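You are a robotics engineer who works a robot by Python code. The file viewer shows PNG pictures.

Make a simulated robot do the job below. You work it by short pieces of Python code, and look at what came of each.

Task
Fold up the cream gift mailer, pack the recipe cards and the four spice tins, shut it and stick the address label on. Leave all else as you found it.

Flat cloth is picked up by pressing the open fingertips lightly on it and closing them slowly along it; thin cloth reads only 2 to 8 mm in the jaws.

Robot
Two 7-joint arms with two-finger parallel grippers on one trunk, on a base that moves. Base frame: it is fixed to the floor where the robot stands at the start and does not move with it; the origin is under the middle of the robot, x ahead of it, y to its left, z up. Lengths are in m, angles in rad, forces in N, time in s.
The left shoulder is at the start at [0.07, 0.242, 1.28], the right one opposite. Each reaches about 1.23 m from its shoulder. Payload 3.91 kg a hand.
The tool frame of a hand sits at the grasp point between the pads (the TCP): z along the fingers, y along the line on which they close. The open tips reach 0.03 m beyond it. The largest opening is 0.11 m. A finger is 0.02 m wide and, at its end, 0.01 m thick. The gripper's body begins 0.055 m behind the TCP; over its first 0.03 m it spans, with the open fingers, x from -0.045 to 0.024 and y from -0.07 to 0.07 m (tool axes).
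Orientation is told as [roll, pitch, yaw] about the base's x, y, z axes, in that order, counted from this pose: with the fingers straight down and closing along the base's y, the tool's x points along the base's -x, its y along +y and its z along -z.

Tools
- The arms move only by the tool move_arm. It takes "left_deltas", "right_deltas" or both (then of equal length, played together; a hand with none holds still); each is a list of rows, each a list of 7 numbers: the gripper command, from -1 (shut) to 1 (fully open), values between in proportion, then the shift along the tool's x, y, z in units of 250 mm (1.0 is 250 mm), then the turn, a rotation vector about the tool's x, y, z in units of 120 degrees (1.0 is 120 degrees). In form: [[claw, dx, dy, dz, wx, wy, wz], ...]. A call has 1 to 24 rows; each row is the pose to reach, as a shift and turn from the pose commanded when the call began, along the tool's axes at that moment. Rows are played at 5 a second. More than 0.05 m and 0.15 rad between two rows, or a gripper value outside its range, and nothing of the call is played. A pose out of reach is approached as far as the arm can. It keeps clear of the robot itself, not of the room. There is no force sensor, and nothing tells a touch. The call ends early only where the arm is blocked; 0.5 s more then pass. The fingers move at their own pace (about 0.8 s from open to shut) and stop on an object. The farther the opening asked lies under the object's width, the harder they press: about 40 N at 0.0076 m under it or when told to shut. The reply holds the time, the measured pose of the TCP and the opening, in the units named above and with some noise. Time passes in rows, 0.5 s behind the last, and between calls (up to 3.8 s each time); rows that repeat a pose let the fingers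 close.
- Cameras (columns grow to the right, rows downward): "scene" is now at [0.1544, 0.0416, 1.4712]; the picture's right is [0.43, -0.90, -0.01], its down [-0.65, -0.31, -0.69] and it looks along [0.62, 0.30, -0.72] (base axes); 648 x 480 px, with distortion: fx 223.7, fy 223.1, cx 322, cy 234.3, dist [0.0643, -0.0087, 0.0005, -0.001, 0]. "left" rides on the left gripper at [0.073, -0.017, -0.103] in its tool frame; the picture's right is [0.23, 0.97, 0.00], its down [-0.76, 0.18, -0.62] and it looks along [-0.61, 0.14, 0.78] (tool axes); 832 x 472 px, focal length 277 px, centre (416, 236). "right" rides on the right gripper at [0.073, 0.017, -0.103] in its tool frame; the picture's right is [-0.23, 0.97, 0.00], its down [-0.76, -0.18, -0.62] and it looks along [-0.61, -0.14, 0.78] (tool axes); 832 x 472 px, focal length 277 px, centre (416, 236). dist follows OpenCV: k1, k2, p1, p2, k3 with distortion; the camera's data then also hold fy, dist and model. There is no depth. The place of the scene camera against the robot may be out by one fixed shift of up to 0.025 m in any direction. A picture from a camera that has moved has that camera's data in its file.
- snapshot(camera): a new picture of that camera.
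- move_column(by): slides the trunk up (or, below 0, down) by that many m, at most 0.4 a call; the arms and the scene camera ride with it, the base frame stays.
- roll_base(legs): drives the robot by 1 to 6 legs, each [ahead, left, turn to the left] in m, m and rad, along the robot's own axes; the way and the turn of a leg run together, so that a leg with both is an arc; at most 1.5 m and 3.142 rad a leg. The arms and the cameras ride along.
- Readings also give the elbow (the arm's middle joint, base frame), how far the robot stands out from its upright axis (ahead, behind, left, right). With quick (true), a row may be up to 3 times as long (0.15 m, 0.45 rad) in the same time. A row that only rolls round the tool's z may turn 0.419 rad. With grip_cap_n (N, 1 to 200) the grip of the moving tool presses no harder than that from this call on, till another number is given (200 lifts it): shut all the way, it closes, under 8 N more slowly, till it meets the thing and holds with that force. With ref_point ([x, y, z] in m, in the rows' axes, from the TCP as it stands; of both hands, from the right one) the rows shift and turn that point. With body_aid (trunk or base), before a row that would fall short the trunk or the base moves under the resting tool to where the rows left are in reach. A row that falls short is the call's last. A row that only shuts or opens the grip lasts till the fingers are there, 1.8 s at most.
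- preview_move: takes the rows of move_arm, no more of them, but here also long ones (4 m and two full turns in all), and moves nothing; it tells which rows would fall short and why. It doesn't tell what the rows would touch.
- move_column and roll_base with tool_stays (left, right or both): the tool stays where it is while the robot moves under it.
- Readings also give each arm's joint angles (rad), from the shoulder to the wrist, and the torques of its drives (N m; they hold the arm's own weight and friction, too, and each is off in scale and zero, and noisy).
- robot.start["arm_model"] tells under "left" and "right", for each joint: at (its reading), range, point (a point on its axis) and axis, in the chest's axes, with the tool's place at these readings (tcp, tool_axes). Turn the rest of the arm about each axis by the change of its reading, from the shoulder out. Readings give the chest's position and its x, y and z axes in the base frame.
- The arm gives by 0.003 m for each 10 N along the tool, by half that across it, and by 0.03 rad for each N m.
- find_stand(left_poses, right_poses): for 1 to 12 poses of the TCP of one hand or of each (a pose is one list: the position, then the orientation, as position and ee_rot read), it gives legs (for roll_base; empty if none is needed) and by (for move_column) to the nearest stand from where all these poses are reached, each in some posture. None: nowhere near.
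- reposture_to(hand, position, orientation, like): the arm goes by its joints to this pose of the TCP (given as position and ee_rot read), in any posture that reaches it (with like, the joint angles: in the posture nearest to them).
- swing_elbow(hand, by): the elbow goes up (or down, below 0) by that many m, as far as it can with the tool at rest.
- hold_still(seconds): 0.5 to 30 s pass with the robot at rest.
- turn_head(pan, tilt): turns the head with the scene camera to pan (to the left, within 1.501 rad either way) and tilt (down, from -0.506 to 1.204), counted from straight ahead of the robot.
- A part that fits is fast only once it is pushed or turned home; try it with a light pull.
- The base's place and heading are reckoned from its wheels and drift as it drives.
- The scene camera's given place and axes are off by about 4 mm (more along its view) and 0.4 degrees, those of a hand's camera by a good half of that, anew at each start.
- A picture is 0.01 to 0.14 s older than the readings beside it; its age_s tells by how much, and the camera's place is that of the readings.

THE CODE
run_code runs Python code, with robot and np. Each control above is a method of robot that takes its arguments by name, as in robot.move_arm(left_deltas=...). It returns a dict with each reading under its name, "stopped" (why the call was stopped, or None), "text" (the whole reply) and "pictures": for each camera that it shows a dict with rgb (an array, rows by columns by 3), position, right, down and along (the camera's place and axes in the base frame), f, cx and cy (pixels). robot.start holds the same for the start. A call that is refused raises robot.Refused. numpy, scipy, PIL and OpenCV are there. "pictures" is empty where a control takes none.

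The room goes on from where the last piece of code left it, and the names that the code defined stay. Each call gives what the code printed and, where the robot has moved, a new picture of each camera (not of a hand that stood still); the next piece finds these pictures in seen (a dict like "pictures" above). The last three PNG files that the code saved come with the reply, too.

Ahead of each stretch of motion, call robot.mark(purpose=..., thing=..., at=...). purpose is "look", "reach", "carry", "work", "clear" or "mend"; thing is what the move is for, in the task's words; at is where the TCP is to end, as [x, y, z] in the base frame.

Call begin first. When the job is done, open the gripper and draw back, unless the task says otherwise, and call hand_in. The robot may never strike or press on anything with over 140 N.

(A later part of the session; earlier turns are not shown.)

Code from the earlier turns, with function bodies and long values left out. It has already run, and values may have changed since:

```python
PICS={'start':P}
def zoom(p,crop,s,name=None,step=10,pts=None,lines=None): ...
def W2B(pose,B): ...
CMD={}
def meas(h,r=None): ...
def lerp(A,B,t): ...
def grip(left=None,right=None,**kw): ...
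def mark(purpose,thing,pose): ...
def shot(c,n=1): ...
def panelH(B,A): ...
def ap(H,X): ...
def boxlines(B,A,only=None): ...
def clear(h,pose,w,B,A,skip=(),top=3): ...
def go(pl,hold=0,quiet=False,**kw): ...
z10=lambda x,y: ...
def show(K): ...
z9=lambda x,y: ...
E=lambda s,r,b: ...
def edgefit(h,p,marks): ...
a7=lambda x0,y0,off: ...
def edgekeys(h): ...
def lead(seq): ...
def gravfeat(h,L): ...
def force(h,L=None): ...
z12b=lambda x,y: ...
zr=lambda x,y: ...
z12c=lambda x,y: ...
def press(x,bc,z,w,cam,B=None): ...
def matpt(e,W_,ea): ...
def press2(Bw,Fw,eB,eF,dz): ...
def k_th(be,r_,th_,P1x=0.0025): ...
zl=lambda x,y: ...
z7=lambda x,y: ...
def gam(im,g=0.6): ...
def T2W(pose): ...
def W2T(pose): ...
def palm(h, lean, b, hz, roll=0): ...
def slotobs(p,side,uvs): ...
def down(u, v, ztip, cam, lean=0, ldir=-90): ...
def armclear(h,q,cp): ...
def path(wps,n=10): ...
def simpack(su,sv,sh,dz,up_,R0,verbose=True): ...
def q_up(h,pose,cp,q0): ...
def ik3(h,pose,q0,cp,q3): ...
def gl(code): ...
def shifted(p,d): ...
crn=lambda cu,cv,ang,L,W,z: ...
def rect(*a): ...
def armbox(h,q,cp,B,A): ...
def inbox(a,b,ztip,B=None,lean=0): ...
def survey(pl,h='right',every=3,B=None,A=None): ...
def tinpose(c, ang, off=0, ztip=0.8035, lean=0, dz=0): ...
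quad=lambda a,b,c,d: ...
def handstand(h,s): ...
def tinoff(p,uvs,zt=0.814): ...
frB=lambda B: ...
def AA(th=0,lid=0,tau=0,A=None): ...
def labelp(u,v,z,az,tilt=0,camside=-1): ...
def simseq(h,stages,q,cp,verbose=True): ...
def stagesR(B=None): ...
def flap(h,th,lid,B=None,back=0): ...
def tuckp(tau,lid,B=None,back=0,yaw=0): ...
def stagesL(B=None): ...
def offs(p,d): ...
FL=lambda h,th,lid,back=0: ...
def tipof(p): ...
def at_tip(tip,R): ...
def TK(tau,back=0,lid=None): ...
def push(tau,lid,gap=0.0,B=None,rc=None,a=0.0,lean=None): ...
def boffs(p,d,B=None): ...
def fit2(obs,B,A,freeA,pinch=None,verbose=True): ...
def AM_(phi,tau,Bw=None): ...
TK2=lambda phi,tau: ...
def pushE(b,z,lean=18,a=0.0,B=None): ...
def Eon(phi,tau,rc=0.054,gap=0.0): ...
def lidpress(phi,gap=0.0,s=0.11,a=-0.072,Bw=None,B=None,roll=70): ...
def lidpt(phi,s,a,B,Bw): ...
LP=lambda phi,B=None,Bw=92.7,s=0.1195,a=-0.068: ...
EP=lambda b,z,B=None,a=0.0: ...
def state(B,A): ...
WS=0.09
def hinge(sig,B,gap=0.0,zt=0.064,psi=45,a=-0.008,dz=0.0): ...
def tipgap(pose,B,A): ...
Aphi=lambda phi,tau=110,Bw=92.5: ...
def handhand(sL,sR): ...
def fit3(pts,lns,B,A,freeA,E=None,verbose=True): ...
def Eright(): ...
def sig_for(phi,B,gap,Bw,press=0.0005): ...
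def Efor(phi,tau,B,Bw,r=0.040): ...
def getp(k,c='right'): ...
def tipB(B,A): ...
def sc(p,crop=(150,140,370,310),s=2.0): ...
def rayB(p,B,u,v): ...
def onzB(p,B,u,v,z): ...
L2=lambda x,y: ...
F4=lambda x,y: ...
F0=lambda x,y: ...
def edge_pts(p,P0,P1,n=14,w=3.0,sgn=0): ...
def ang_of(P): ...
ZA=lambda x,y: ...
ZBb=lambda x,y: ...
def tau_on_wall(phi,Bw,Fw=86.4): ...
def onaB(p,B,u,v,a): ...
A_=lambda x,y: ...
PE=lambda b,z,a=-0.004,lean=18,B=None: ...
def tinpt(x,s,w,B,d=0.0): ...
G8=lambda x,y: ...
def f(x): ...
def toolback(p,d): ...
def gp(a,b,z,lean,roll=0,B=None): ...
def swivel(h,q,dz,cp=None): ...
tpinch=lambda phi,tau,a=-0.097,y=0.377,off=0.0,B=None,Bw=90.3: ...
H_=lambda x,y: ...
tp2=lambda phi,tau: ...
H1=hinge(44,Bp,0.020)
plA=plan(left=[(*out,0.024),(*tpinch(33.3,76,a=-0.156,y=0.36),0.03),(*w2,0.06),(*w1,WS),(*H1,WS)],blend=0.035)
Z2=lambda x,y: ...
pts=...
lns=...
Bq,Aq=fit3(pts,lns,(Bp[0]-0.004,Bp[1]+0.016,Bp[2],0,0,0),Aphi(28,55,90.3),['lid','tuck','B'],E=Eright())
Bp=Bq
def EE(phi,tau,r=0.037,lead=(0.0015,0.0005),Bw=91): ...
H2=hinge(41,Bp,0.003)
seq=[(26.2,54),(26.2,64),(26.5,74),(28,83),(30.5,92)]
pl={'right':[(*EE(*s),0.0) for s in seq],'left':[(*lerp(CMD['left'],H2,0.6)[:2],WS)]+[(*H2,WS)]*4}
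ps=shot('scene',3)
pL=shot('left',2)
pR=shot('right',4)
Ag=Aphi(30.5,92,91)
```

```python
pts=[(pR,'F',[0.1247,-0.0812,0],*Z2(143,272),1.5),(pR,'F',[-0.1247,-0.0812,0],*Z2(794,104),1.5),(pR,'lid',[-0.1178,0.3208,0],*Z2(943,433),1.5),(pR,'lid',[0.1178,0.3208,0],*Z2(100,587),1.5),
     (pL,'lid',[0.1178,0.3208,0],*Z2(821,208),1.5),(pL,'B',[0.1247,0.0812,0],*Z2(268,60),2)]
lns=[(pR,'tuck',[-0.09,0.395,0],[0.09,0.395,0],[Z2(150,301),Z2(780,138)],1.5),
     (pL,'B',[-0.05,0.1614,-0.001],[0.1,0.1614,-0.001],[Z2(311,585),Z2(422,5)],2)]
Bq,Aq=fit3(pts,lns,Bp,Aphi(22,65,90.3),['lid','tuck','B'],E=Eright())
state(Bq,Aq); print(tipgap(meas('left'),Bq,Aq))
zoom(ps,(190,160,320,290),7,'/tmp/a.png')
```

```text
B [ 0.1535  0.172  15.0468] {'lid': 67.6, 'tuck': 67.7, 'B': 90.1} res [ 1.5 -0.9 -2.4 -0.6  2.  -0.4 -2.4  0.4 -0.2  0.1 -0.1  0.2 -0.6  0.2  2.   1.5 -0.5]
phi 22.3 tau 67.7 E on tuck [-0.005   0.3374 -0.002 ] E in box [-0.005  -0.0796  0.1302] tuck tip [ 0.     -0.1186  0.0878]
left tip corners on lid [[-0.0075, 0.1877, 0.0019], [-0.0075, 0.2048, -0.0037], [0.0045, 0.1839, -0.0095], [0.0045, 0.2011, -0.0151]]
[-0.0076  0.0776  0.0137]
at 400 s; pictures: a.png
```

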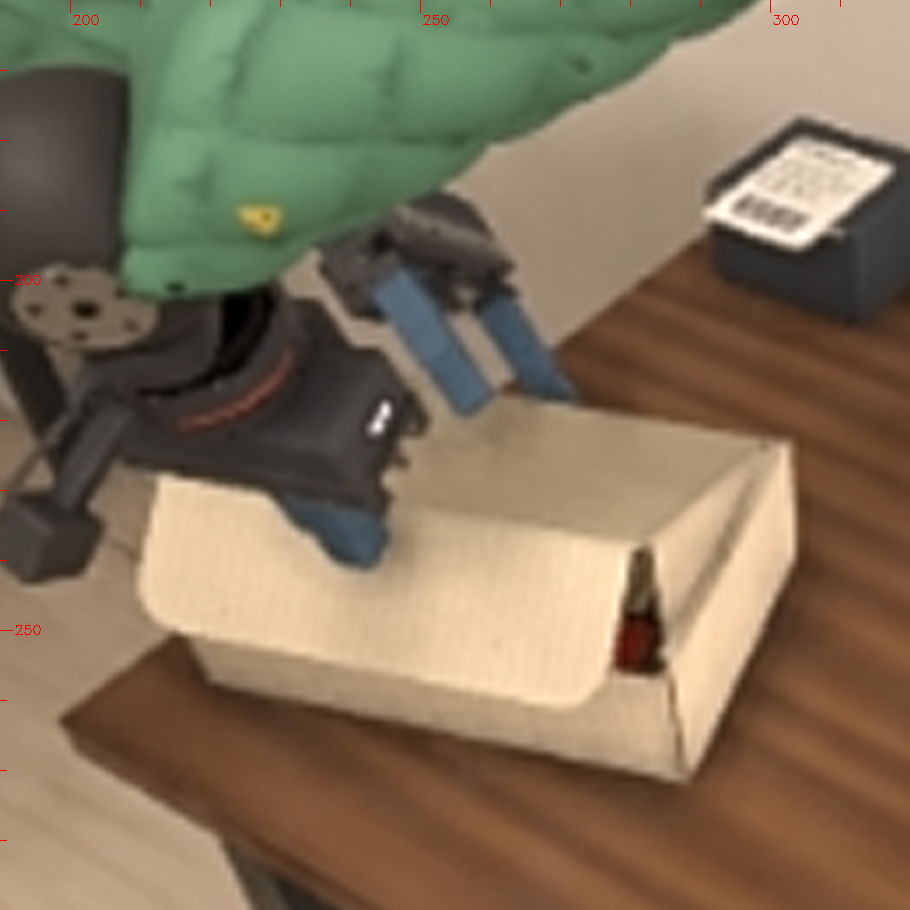

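```python
Bp=Bq; Ap=dict(Aq)
rs=[PE(-0.084,0.139,a=-0.004),PE(-0.098,0.153,a=-0.004),PE(-0.116,0.156,a=-0.004),PE(-0.121,0.152,a=-0.004)]
mark('mend','mailer tuck flap',rs[-1])
r=go({'right':[(*x,0.0) for x in rs]}); print(force('left'),force('right'))
ps=shot('scene',3); pL=shot('left',2); pR=shot('right',4); PICS['i3']=dict(scene=ps,left=pL,right=pR)
Ag=Aphi(30,45,90.5)
zoom(pL,(200,0,700,330),2.2,'/tmp/a.png',lines=boxlines(Bp,Ag,['lid','B']))
zoom(pR,(200,0,720,340),2.2,'/tmp/b.png',lines=boxlines(Bp,Ag,['F'])+[tuple(ap(panelH(Bp,Ag)['tuck'],np.array([[-0.094,0.395,0],[0.094,0.395,0]])))])
```

```text
left tcp(table) [0.1141 0.2286 0.9138] err mm [-1.8  0.  -0.7] deg [-0.   0.   0.1] grip 0.0897 q [ 1.54  0.68 -1.89  1.28 -0.55  1.59 -1.1 ] tau [53.21, 1.99, 24.54, 2.32, 1.62, 0.49, -0.31] elbow [-0.02 -0.2   1.19]
right tcp(table) [0.1854 0.0381 0.9794] err mm [-0.2  0.7  0.5] deg [ 0.3 -0.  -0. ] grip 0.0 q [ 1.93 -0.06 -1.98  1.82 -1.61  1.23 -1.03] tau [46.51, 7.2, 16.6, -5.05, -0.01, 0.08, -0.11] elbow [0.58 0.22 1.39]
clock 401.5 chest z 1.2142
[-1.5  0.9  0.9] [-0.4  0.  -2.4]
at 401 s; pictures: scene, right, a.png, b.png
```

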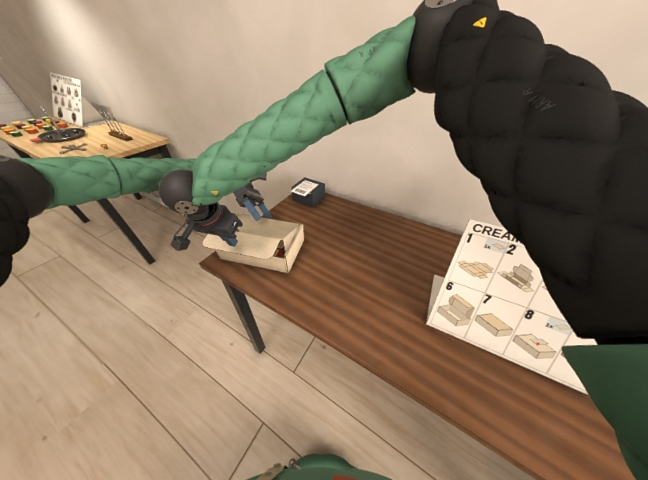

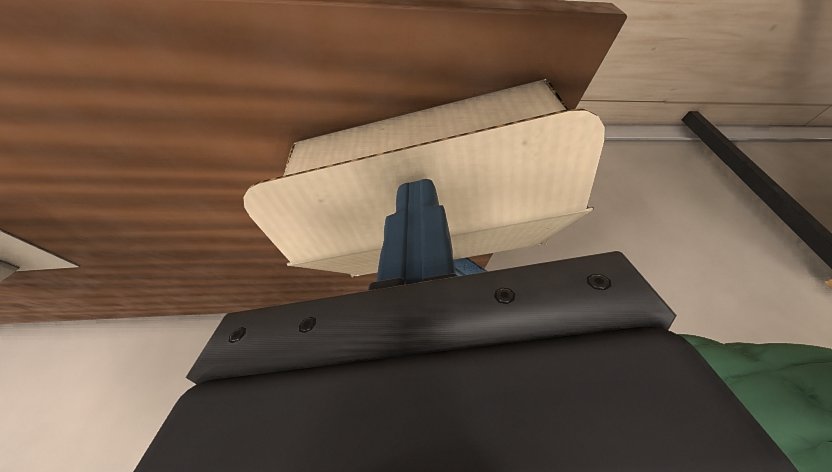

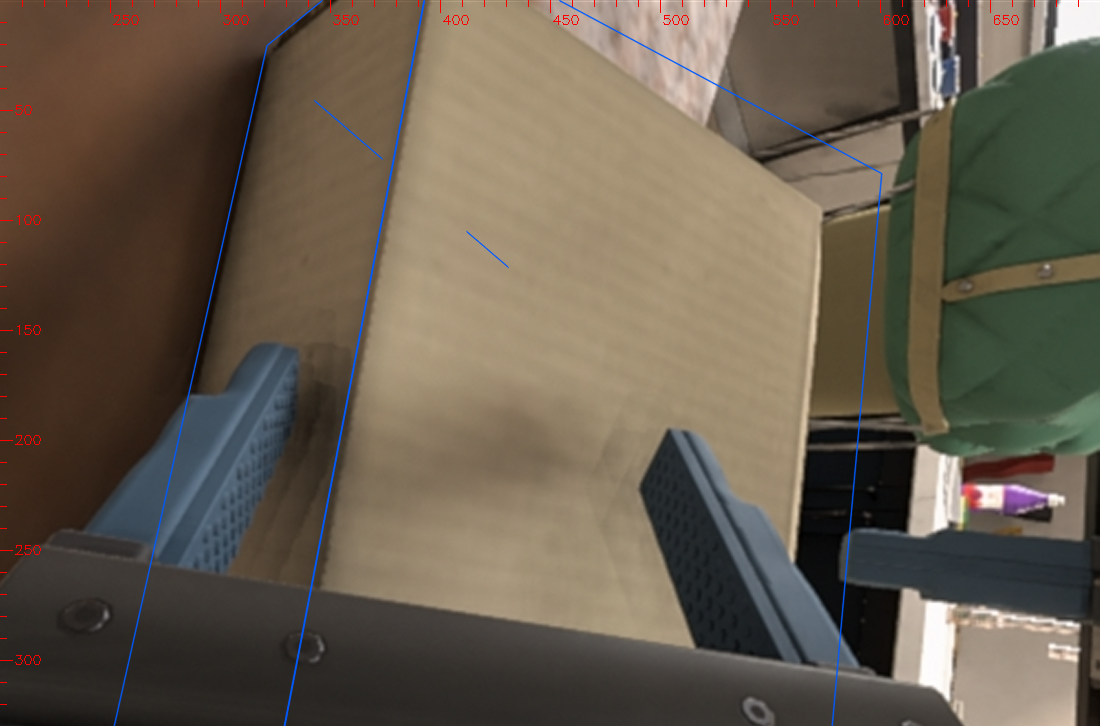

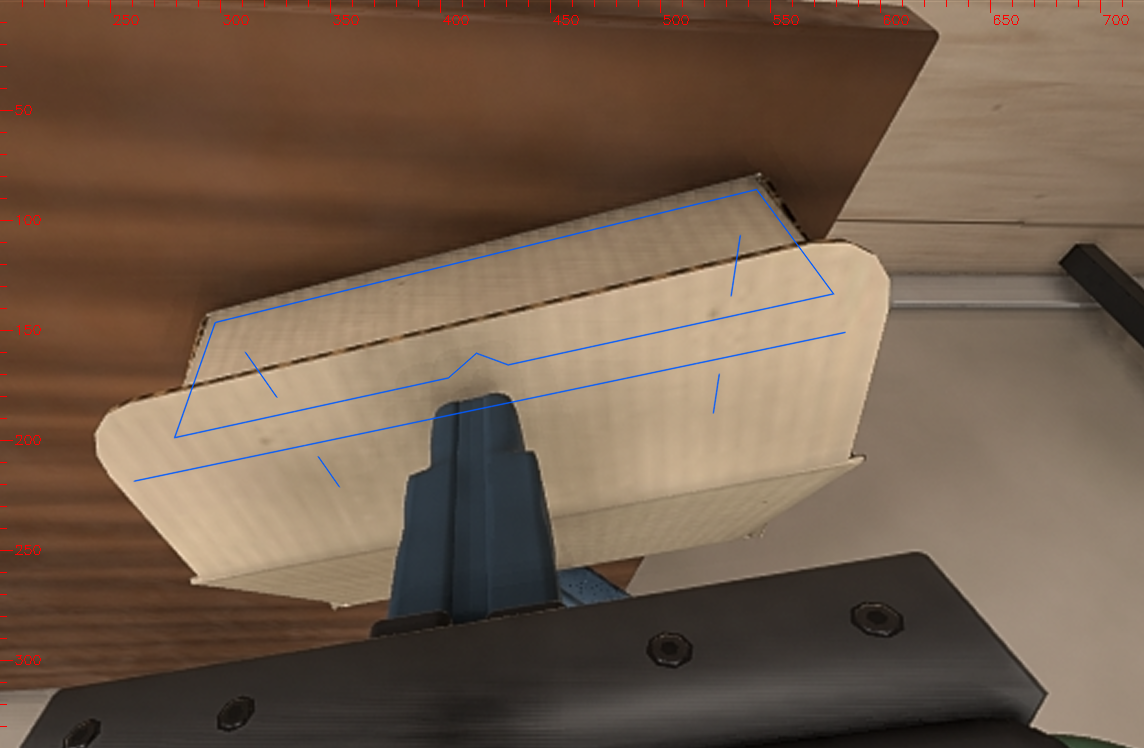

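```python
pts=[(pR,'F',[0.1247,-0.0812,0],*Z2(207,315),1.5),(pR,'F',[-0.1247,-0.0812,0],*Z2(759,176),1.5),(pR,'lid',[-0.1178,0.3208,0],*Z2(864,458),1.5),(pR,'lid',[0.1178,0.3208,0],*Z2(192,581),1.5),
     (pL,'lid',[0.1178,0.3208,0],*Z2(820,209),1.5),(pL,'B',[0.1247,0.0812,0],*Z2(268,52),2)]
lns=[(pR,'tuck',[-0.09,0.395,0],[0.09,0.395,0],[Z2(160,396),Z2(800,246)],1.5),
     (pR,'tuck',[0.1129,0.33,0],[0.1129,0.375,0],[Z2(190,565),Z2(104,466)],1),(pR,'tuck',[-0.1129,0.33,0],[-0.1129,0.375,0],[Z2(855,440),Z2(887,305)],1),
     (pL,'B',[-0.05,0.1614,-0.001],[0.1,0.1614,-0.001],[Z2(320,585),Z2(428,5)],2)]
Bq,Aq=fit3(pts,lns,Bp,Aphi(22,40,90.3),['lid','tuck','B'])
state(Bq,Aq); print(tipgap(meas('left'),Bq,Aq)); print('left offset from hinge(41,0):',np.round(W2B(CMD['left'],Bq)[0]-W2B(hinge(41,Bq,0.0),Bq)[0],4))
for phi in(22,26,30,34,38,41): print(phi,tipB(Bq,Aphi(phi,Aq['tuck'],Aq['B'])),round(sig_for(phi,Bq,0.004,Aq['B']),1))
```

```text
B [ 0.1546  0.1688 15.2118] {'lid': 69.1, 'tuck': 34.5, 'B': 89.5} res [ 1.  -0.5 -1.2  0.1  1.4  0.1 -1.8  0.4 -1.4 -0.6  0.3  0.2 -1.5 -1.4  1.6  0.7 -0.8 -1.   3.   2.4]
phi 21.4 tau 34.5 E on tuck [-0.0045  0.3664 -0.0252] E in box [-0.0045 -0.1167  0.1526] tuck tip [-0.     -0.1388  0.1215]
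left tip corners on lid [[-0.009, 0.1864, 0.0026], [-0.0091, 0.2034, -0.0034], [0.003, 0.1825, -0.0087], [0.003, 0.1994, -0.0147]]
[-0.0093  0.0759  0.0144]
left offset from hinge(41,0): [0.0008 0.0048 0.    ]
22 [ 0.     -0.1384  0.1238] 31.6
26 [ 0.     -0.1348  0.139 ] 35.2
30 [-0.     -0.1301  0.154 ] 38.8
34 [-0.     -0.1245  0.1686] 42.3
38 [ 0.     -0.1178  0.1828] 45.9
41 [-0.     -0.1122  0.1931] 48.5
at 401 s; pictures: none, as the robot has not moved
```

```python
Bp=Bq; Ap=dict(Aq)
path_=[(-0.138,0.146),(-0.148,0.126),(-0.142,0.111),(-0.132,0.119),(-0.126,0.139),(-0.119,0.159),(-0.1145,0.169),(-0.122,0.182),(-0.120,0.198),(-0.109,0.198)]
rs=[(*PE(b,z,a=-0.004),0.0) for b,z in path_]
H3=hinge(46.5,Bp,0.005)
ls=[(*lerp(CMD['left'],H3,t)[:2],WS) for t in(0.5,1.0)]+[(*H3,WS)]*(len(rs)-2)
mark('mend','mailer lid',rs[-1])
r=go({'right':rs,'left':ls}); print(force('left'),force('right'))
ps=shot('scene',3); pL=shot('left',2); pR=shot('right',4); PICS['i4']=dict(scene=ps,left=pL,right=pR)
Ag=Aphi(37,34.5,90)
zoom(pL,(200,0,700,330),2.2,'/tmp/a.png',lines=boxlines(Bp,Ag,['lid','B']))
zoom(pR,(200,0,720,340),2.2,'/tmp/b.png',lines=boxlines(Bp,Ag,['F'])+[tuple(ap(panelH(Bp,Ag)['tuck'],np.array([[-0.094,0.395,0],[0.094,0.395,0]])))])
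```

```text
left tcp(table) [0.1125 0.2351 0.9152] err mm [-1.3  1.9 -0.7] deg [0.1 0.  0.1] grip 0.0897 q [ 1.53  0.65 -1.9   1.23 -0.5   1.66 -1.05] tau [52.66, 0.88, 22.17, 2.49, 1.3, 0.64, -0.37] elbow [-0.02 -0.19  1.19]
right tcp(table) [0.1846 0.0452 1.0239] err mm [ 0.7 -0.7 -1. ] deg [ 0.1 -0.2  0.2] grip 0.0 q [ 1.98 -0.03 -1.94  1.81 -1.55  1.26 -1.08] tau [45.21, 6.34, 16.46, -2.76, -0.26, 0.27, -0.18] elbow [0.6  0.22 1.42]
clock 403.8 chest z 1.2141
[-2.5  1.3  3.3] [-3.6  2.6 -0.7]
at 404 s; pictures: scene, right, left, a.png, b.png
```

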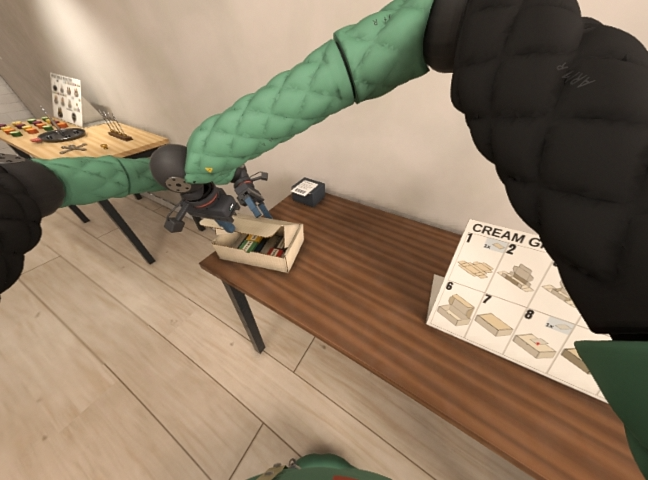

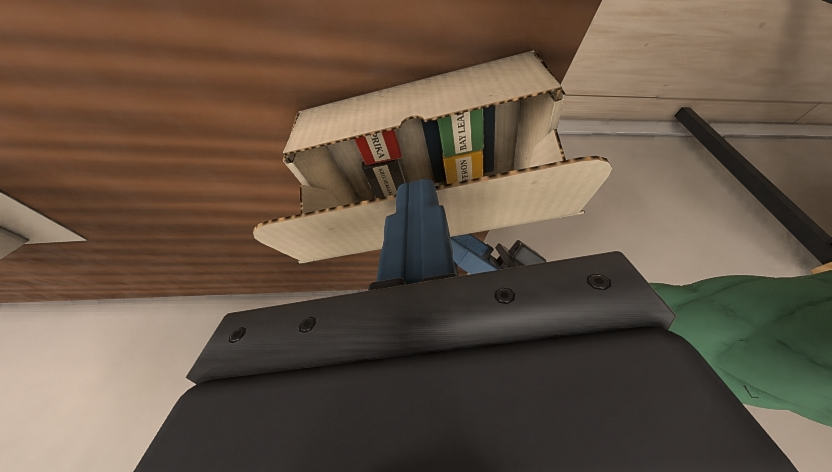

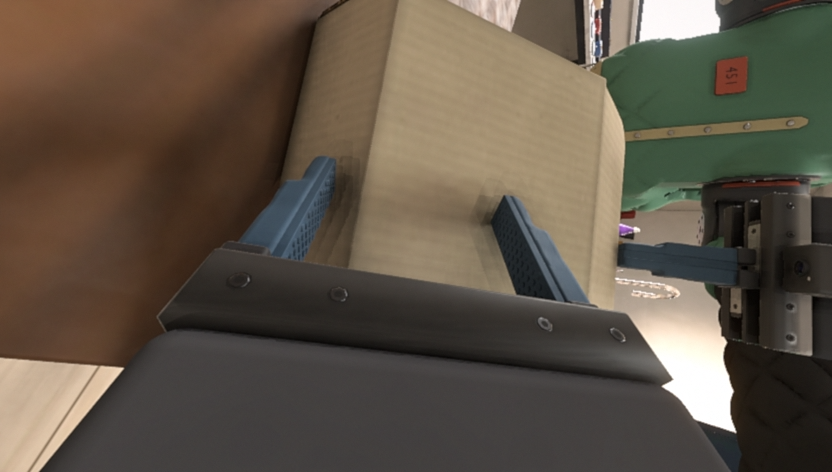

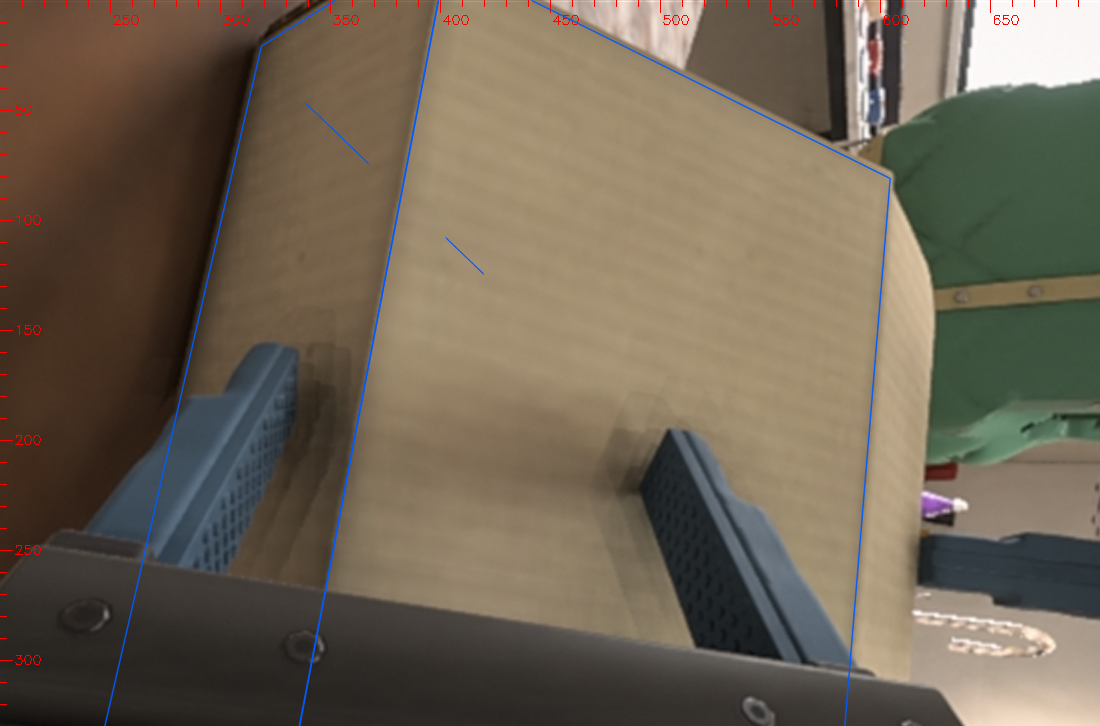

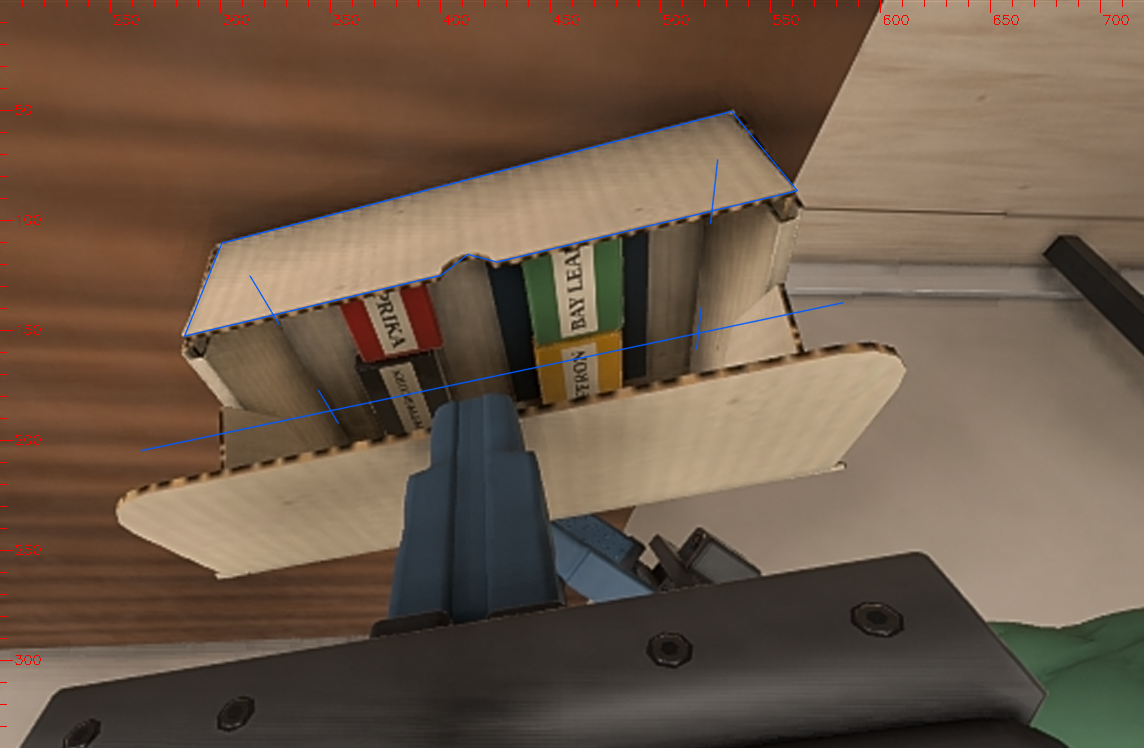

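```python
pts=[(pR,'F',[0.1247,-0.0812,0],*Z2(219,245),1.5),(pR,'F',[-0.1247,-0.0812,0],*Z2(732,113),1.5),(pR,'lid',[-0.1178,0.3208,0],*Z2(845,467),1.5),(pR,'lid',[0.1178,0.3208,0],*Z2(217,576),1.5),
     (pL,'lid',[0.1178,0.3208,0],*Z2(892,175),1.5),(pL,'B',[0.1247,0.0812,0],*Z2(258,45),2)]
lns=[(pR,'tuck',[-0.09,0.395,0],[0.09,0.395,0],[Z2(200,477),Z2(820,352)],1.5),
     (pL,'tuck',[-0.05,0.395,0],[0.09,0.395,0],[Z2(932,320),Z2(910,660)],1.5),
     (pL,'B',[-0.05,0.1614,-0.001],[0.1,0.1614,-0.001],[Z2(323,585),Z2(434,5)],2)]
Bq,Aq=fit3(pts,lns,Bp,Aphi(37,25,90.3),['lid','tuck','B'])
state(Bq,Aq)
print('bay rear',np.round(onzB(pR,Bq,*Z2(578,336),0.0245),4),'paprika rear',np.round(onzB(pR,Bq,*Z2(403,355),0.0155),4))
Bp=Bq; Ap=dict(Aq)
for phi,tau,r_ in((37,30,.066),(36.5,42,.066),(36,54,.064),(35,66,.060),(34,78,.055),(33,90,.049),(32.5,102,.044),(32,114,.040)):
    print(phi,tau,np.round(Efor(phi,tau,Bp,90.3,r_),4),tipB(Bp,Aphi(phi,tau,90.3)))
```

```text
B [ 0.155   0.17   14.9636] {'lid': 50.7, 'tuck': 25.8, 'B': 91.7} res [ 0.7 -1.4 -1.  -0.5  2.1 -0.5 -2.   0.1  0.2 -0.4 -0.8 -0.7 -0.3  0.4 -0.2  0.4  1.2  0.5]
phi 37.6 tau 25.8 E on tuck [-0.0037  0.3869 -0.0061] E in box [-0.0037 -0.1109  0.197 ] tuck tip [-0.     -0.1201  0.1927]
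left tip corners on lid [[-0.0097, 0.1812, 0.0036], [-0.0097, 0.1989, 0.0008], [0.0022, 0.1793, -0.0083], [0.0023, 0.1971, -0.0111]]
bay rear [-0.0464  0.0069  0.0245] paprika rear [0.0549 0.0013 0.0155]
37 30 [-0.005  -0.1119  0.1856] [-0.     -0.1202  0.1852]
36.5 42 [-0.005  -0.1132  0.1702] [ 0.     -0.1213  0.1679]
36 54 [-0.005  -0.1096  0.1555] [-0.     -0.1188  0.1509]
35 66 [-0.005 -0.102  0.142] [ 0.     -0.1134  0.1334]
34 78 [-0.005  -0.092   0.1322] [-0.     -0.1048  0.1177]
33 90 [-0.005  -0.0809  0.1267] [ 0.     -0.0933  0.1047]
32.5 102 [-0.005  -0.0705  0.1251] [-0.     -0.0797  0.0963]
32 114 [-0.005  -0.0615  0.1252] [-0.     -0.0647  0.0911]
at 404 s; pictures: none, as the robot has not moved
```

```python
rs=[(*PE(b,z,a=-0.004),0.0) for b,z in((-0.1115,0.189),(-0.1125,0.175),(-0.1115,0.161),(-0.1075,0.150))]
mark('work','mailer tuck flap',PE(-0.061,0.126))
r=go({'right':rs}); print(force('left'),force('right'))
ps=shot('scene',3); pL=shot('left',2); pR=shot('right',4); PICS['i5']=dict(scene=ps,left=pL,right=pR)
Ag=Aphi(36,58,90.5)
zoom(pL,(200,0,700,330),2.2,'/tmp/a.png',lines=boxlines(Bp,Ag,['lid','B']))
zoom(pR,(200,0,720,340),2.2,'/tmp/b.png',lines=boxlines(Bp,Ag,['F'])+[tuple(ap(panelH(Bp,Ag)['tuck'],np.array([[-0.094,0.395,0],[0.094,0.395,0]])))])
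```

```text
left tcp(table) [0.1122 0.2339 0.9156] err mm [-1.5  0.7 -0.3] deg [0.3 0.  0.1] grip 0.0897 q [ 1.53  0.65 -1.9   1.23 -0.5   1.66 -1.05] tau [54.3, 2.11, 22.84, 1.81, 1.57, 0.54, -0.3] elbow [-0.01 -0.19  1.19]
right tcp(table) [0.1825 0.0489 0.9761] err mm [-0.9  0.5 -0.8] deg [ 0.2 -0.1  0.1] grip 0.0 q [ 1.93 -0.05 -1.99  1.8  -1.61  1.23 -1.05] tau [44.45, 7.91, 15.85, -3.66, -0.37, 0.0, -0.15] elbow [0.59 0.23 1.39]
clock 405.1 chest z 1.2142
[-1.2  1.   1.6] [-1.8 -0.6  0.6]
at 405 s; pictures: scene, right, a.png, b.png
```

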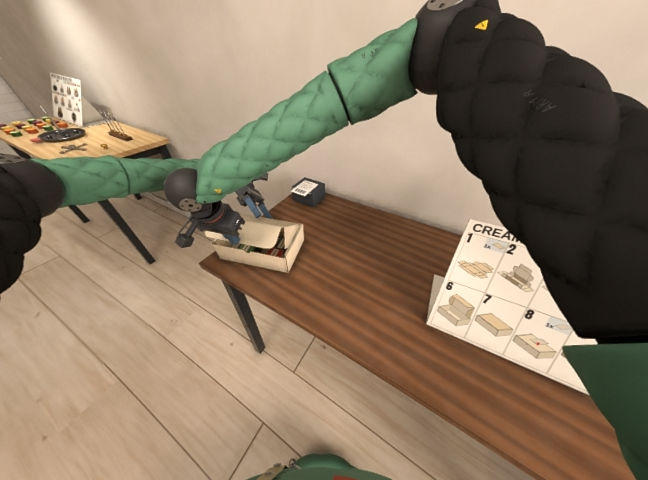

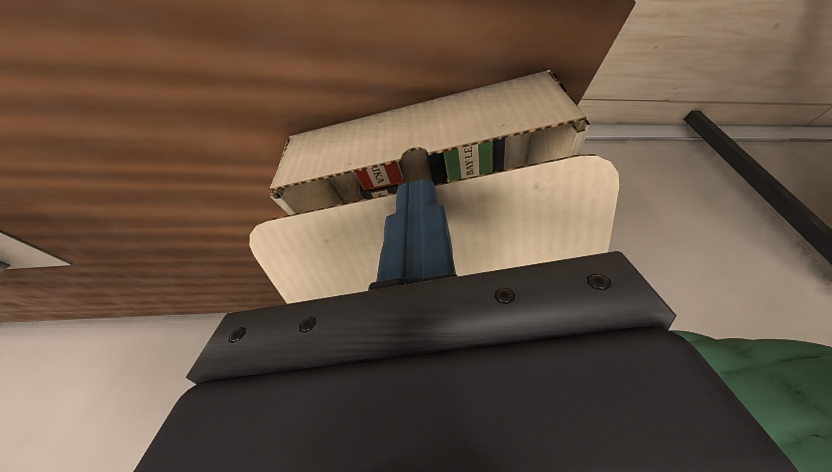

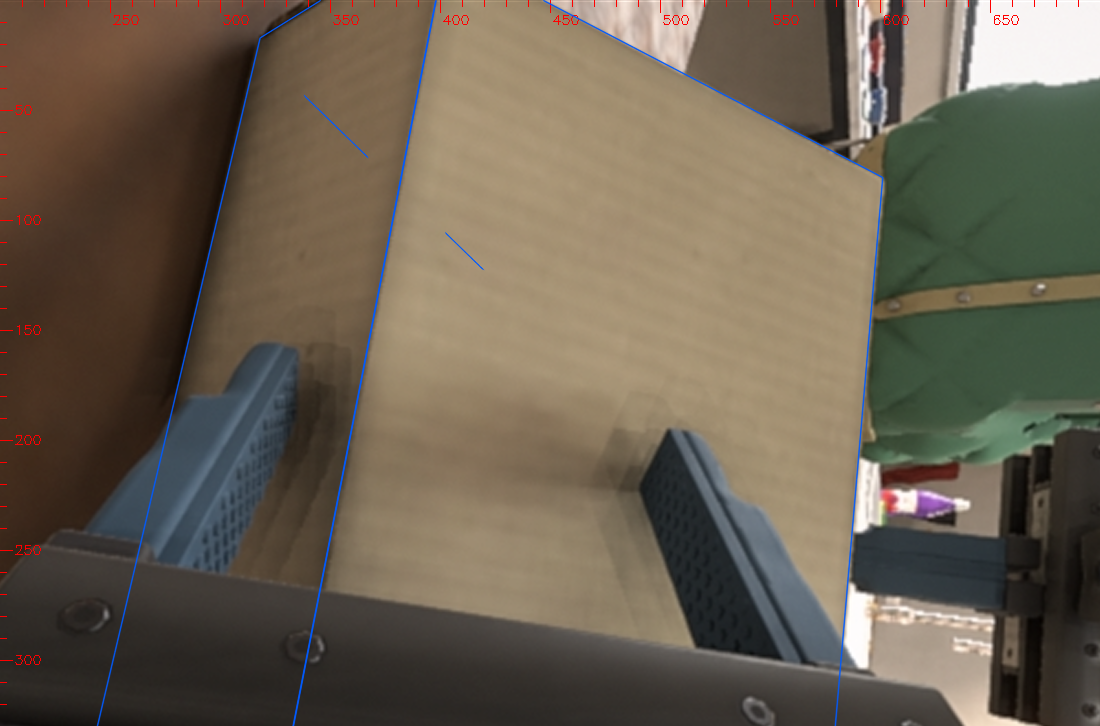

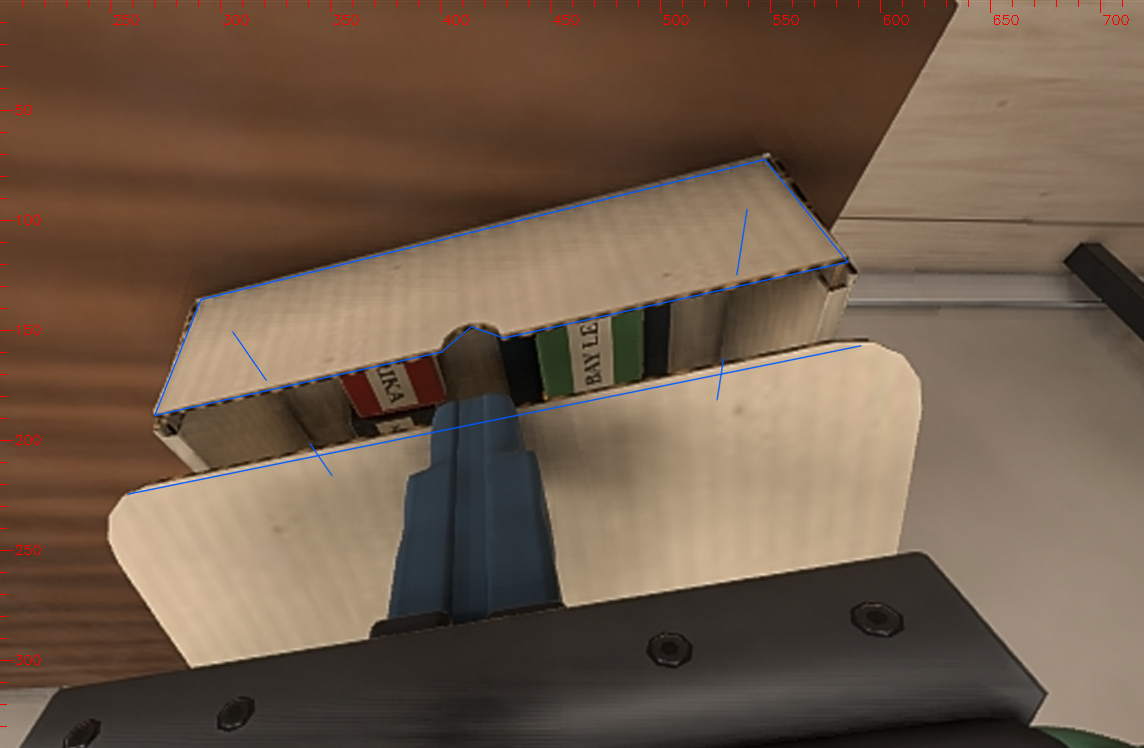

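```python
rs=[(*EE(ph,ta,r_,lead=(0.001,0.0005),Bw=90.7),0.0) for ph,ta,r_ in((35.5,66,.060),(35,77,.056),(34.3,88,.052),(33.5,99,.047),(32.7,109,.044),(32.3,115,.042))]
for s in rs: print(np.round(W2B((tipof(s)-0.0085*s[1][:,0],np.eye(3)),Bp)[0],4))
g1_=float((W2B(CMD['left'],Bp)[0]-W2B(hinge(46.5,Bp,0.0),Bp)[0])[1]); print(g1_)
ls=[(*hinge(s,Bp,g),WS) for s,g in((46,0.0035),(45,0.003),(44,0.003),(43,0.003),(42,0.003),(41.5,0.003))]
r=go({'right':rs,'left':ls}); print(force('left'),force('right'))
ps=shot('scene',3); pL=shot('left',2); pR=shot('right',4); PICS['i6']=dict(scene=ps,left=pL,right=pR)
Ag=Aphi(32.3,115,90.5)
zoom(pL,(200,0,700,330),2.2,'/tmp/a.png',lines=boxlines(Bp,Ag,['lid','B']))
zoom(pR,(200,0,720,340),2.2,'/tmp/b.png',lines=boxlines(Bp,Ag,['F'])+[tuple(ap(panelH(Bp,Ag)['tuck'],np.array([[-0.094,0.395,0],[0.094,0.395,0]])))])
```

```text
[-0.004  -0.1011  0.1441]
[-0.004  -0.092   0.1357]
[-0.004  -0.0825  0.1295]
[-0.004  -0.0726  0.1265]
[-0.004  -0.0648  0.1244]
[-0.004  -0.0604  0.1243]
0.0038386344906548298
left tcp(table) [0.1141 0.2291 0.9152] err mm [-2.   0.7  0.5] deg [-0.2  0.1  0.4] grip 0.09 q [ 1.54  0.68 -1.89  1.27 -0.54  1.6  -1.09] tau [49.11, 2.44, 20.98, 2.55, 0.74, 0.87, -0.28] elbow [-0.02 -0.2   1.19]
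right tcp(table) [0.1725 0.0917 0.95  ] err mm [ 1.3 -2.2 -1.3] deg [-0.  -0.3 -0. ] grip 0.0 q [ 1.89 -0.03 -2.03  1.73 -1.62  1.19 -1.12] tau [46.75, 9.99, 14.99, -7.83, -1.27, 0.65, -0.34] elbow [0.59 0.24 1.37]
clock 406.6 chest z 1.2113
[-1.4  3.5  5.8] [ 1.7 -6.5  0.7]
at 407 s; pictures: scene, right, left, a.png, b.png
```

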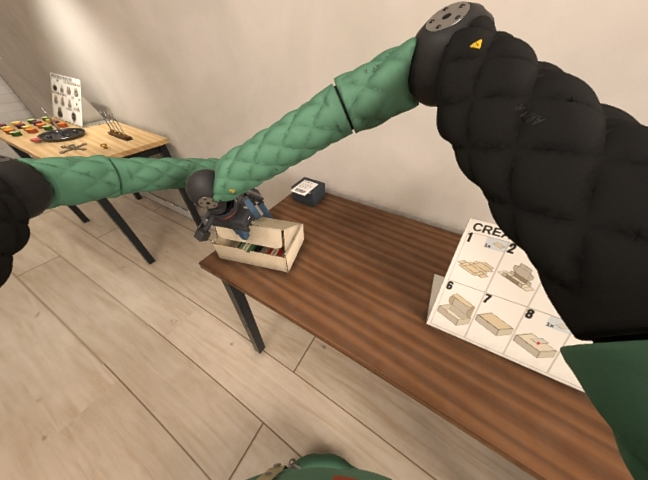

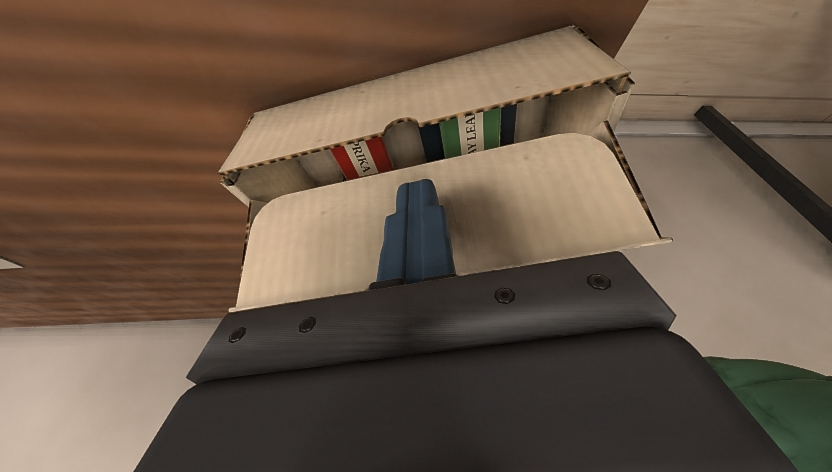

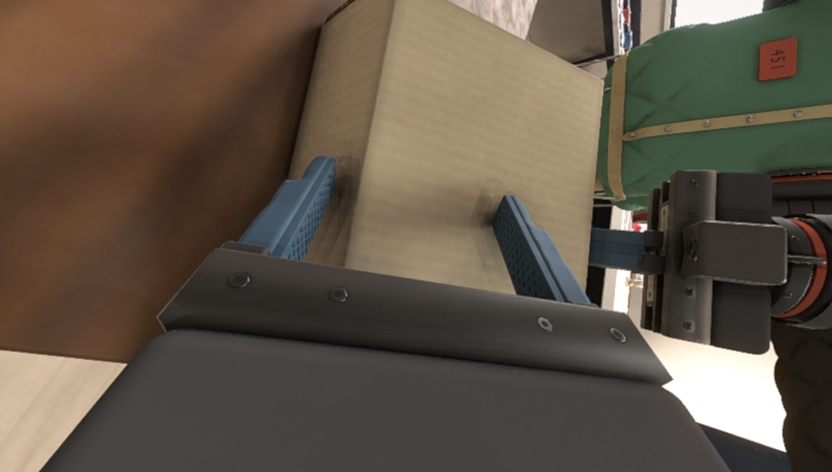

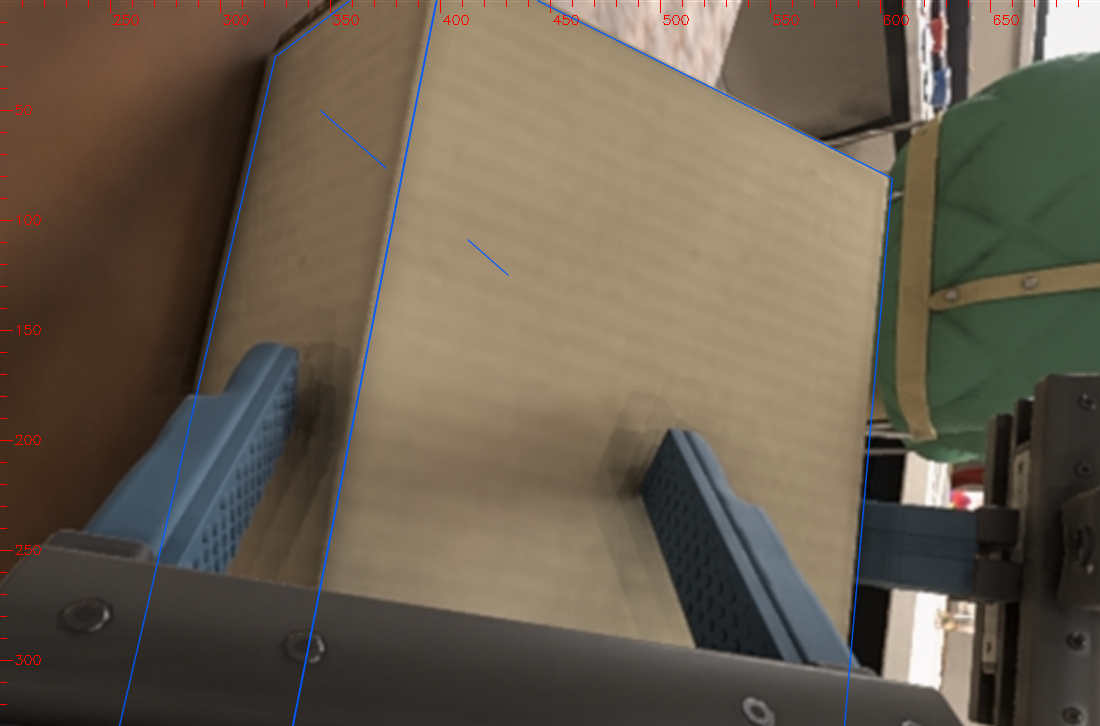

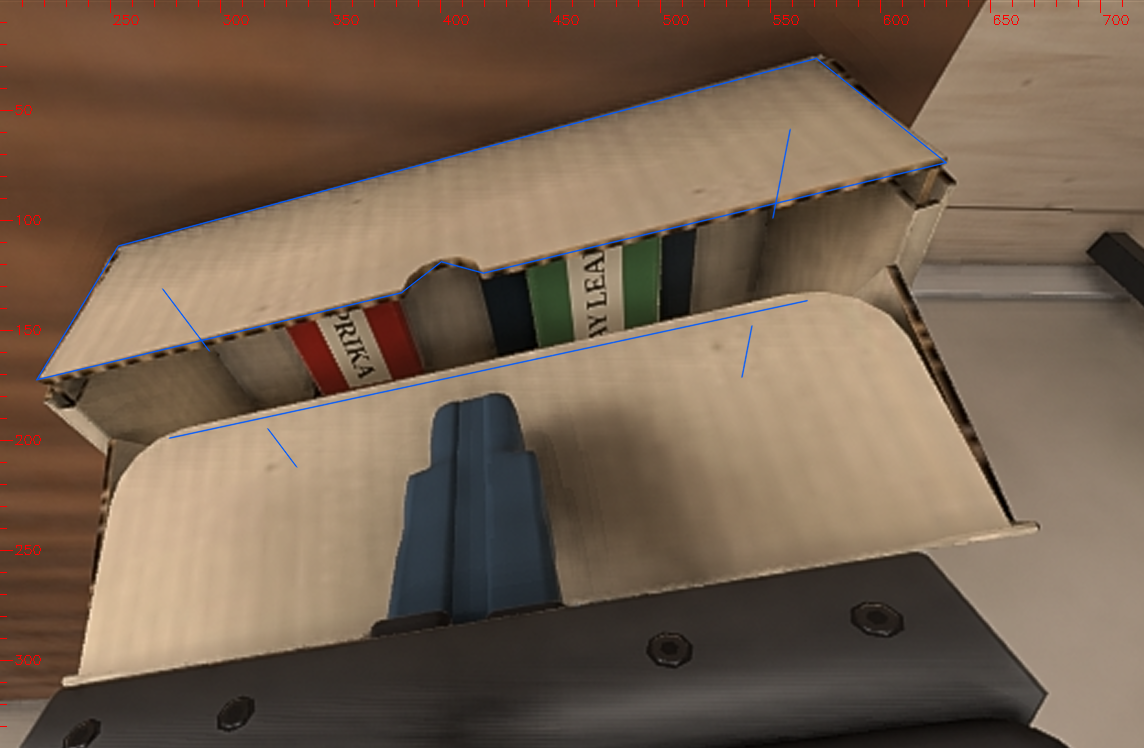

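```python
ls=[(*hinge(s,Bp,g),WS) for s,g in((38.5,.003),(35.5,.003),(32.3,.003),(30,.003),(29,.004),(25,.004),(21,.005),(18.5,.006),(17.5,.006))]
rs=[(*PE(b,z,a=a_),0.0) for b,z,a_ in((-0.0630,0.117,-0.004),(-0.0665,0.108,-0.004),(-0.070,0.099,-0.004),(-0.0725,0.0935,-0.004),(-0.083,0.097,-0.004),(-0.090,0.108,-0.003),(-0.088,0.122,-0.001),(-0.072,0.124,0),(-0.056,0.114,0))]
print([handhand(l_,r_) for l_,r_ in zip(ls,rs)])
mark('work','mailer lid',ls[-1])
r=go({'right':rs,'left':ls}); print(force('left'),force('right'))
ps=shot('scene',3); pL=shot('left',2); pR=shot('right',4); PICS['i7']=dict(scene=ps,left=pL,right=pR)
Ag=Aphi(6.5,95,90.5)
zoom(pL,(200,0,700,330),2.2,'/tmp/a.png',lines=boxlines(Bp,Ag,['lid','B']))
zoom(pR,(200,0,720,340),2.2,'/tmp/b.png',lines=boxlines(Bp,Ag,['F','lid']))
```

```text
[0.066, 0.067, 0.068, 0.069, 0.079, 0.081, 0.077, 0.062, 0.044]
left tcp(table) [0.1195 0.213  0.9037] err mm [-0.7 -0.1 -0.1] deg [-0.3 -0.1  0.1] grip 0.0899 q [ 1.53  0.81 -1.83  1.48 -0.71  1.28 -1.29] tau [46.44, 1.35, 23.88, 4.02, 0.51, 0.25, -0.53] elbow [-0.05 -0.27  1.19]
right tcp(table) [0.1729 0.1004 0.9397] err mm [-1.1  1.2 -1.2] deg [ 0.1 -0.3 -0. ] grip 0.0 q [ 1.87 -0.03 -2.04  1.73 -1.64  1.19 -1.12] tau [46.66, 3.94, 18.09, -4.55, -0.08, 0.17, -0.23] elbow [0.59 0.24 1.36]
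clock 408.9 chest z 1.2139
[-1.3 -0.1  4.4] [ 1.4  1.8 -1.3]
at 409 s; pictures: scene, right, left, a.png, b.png
```

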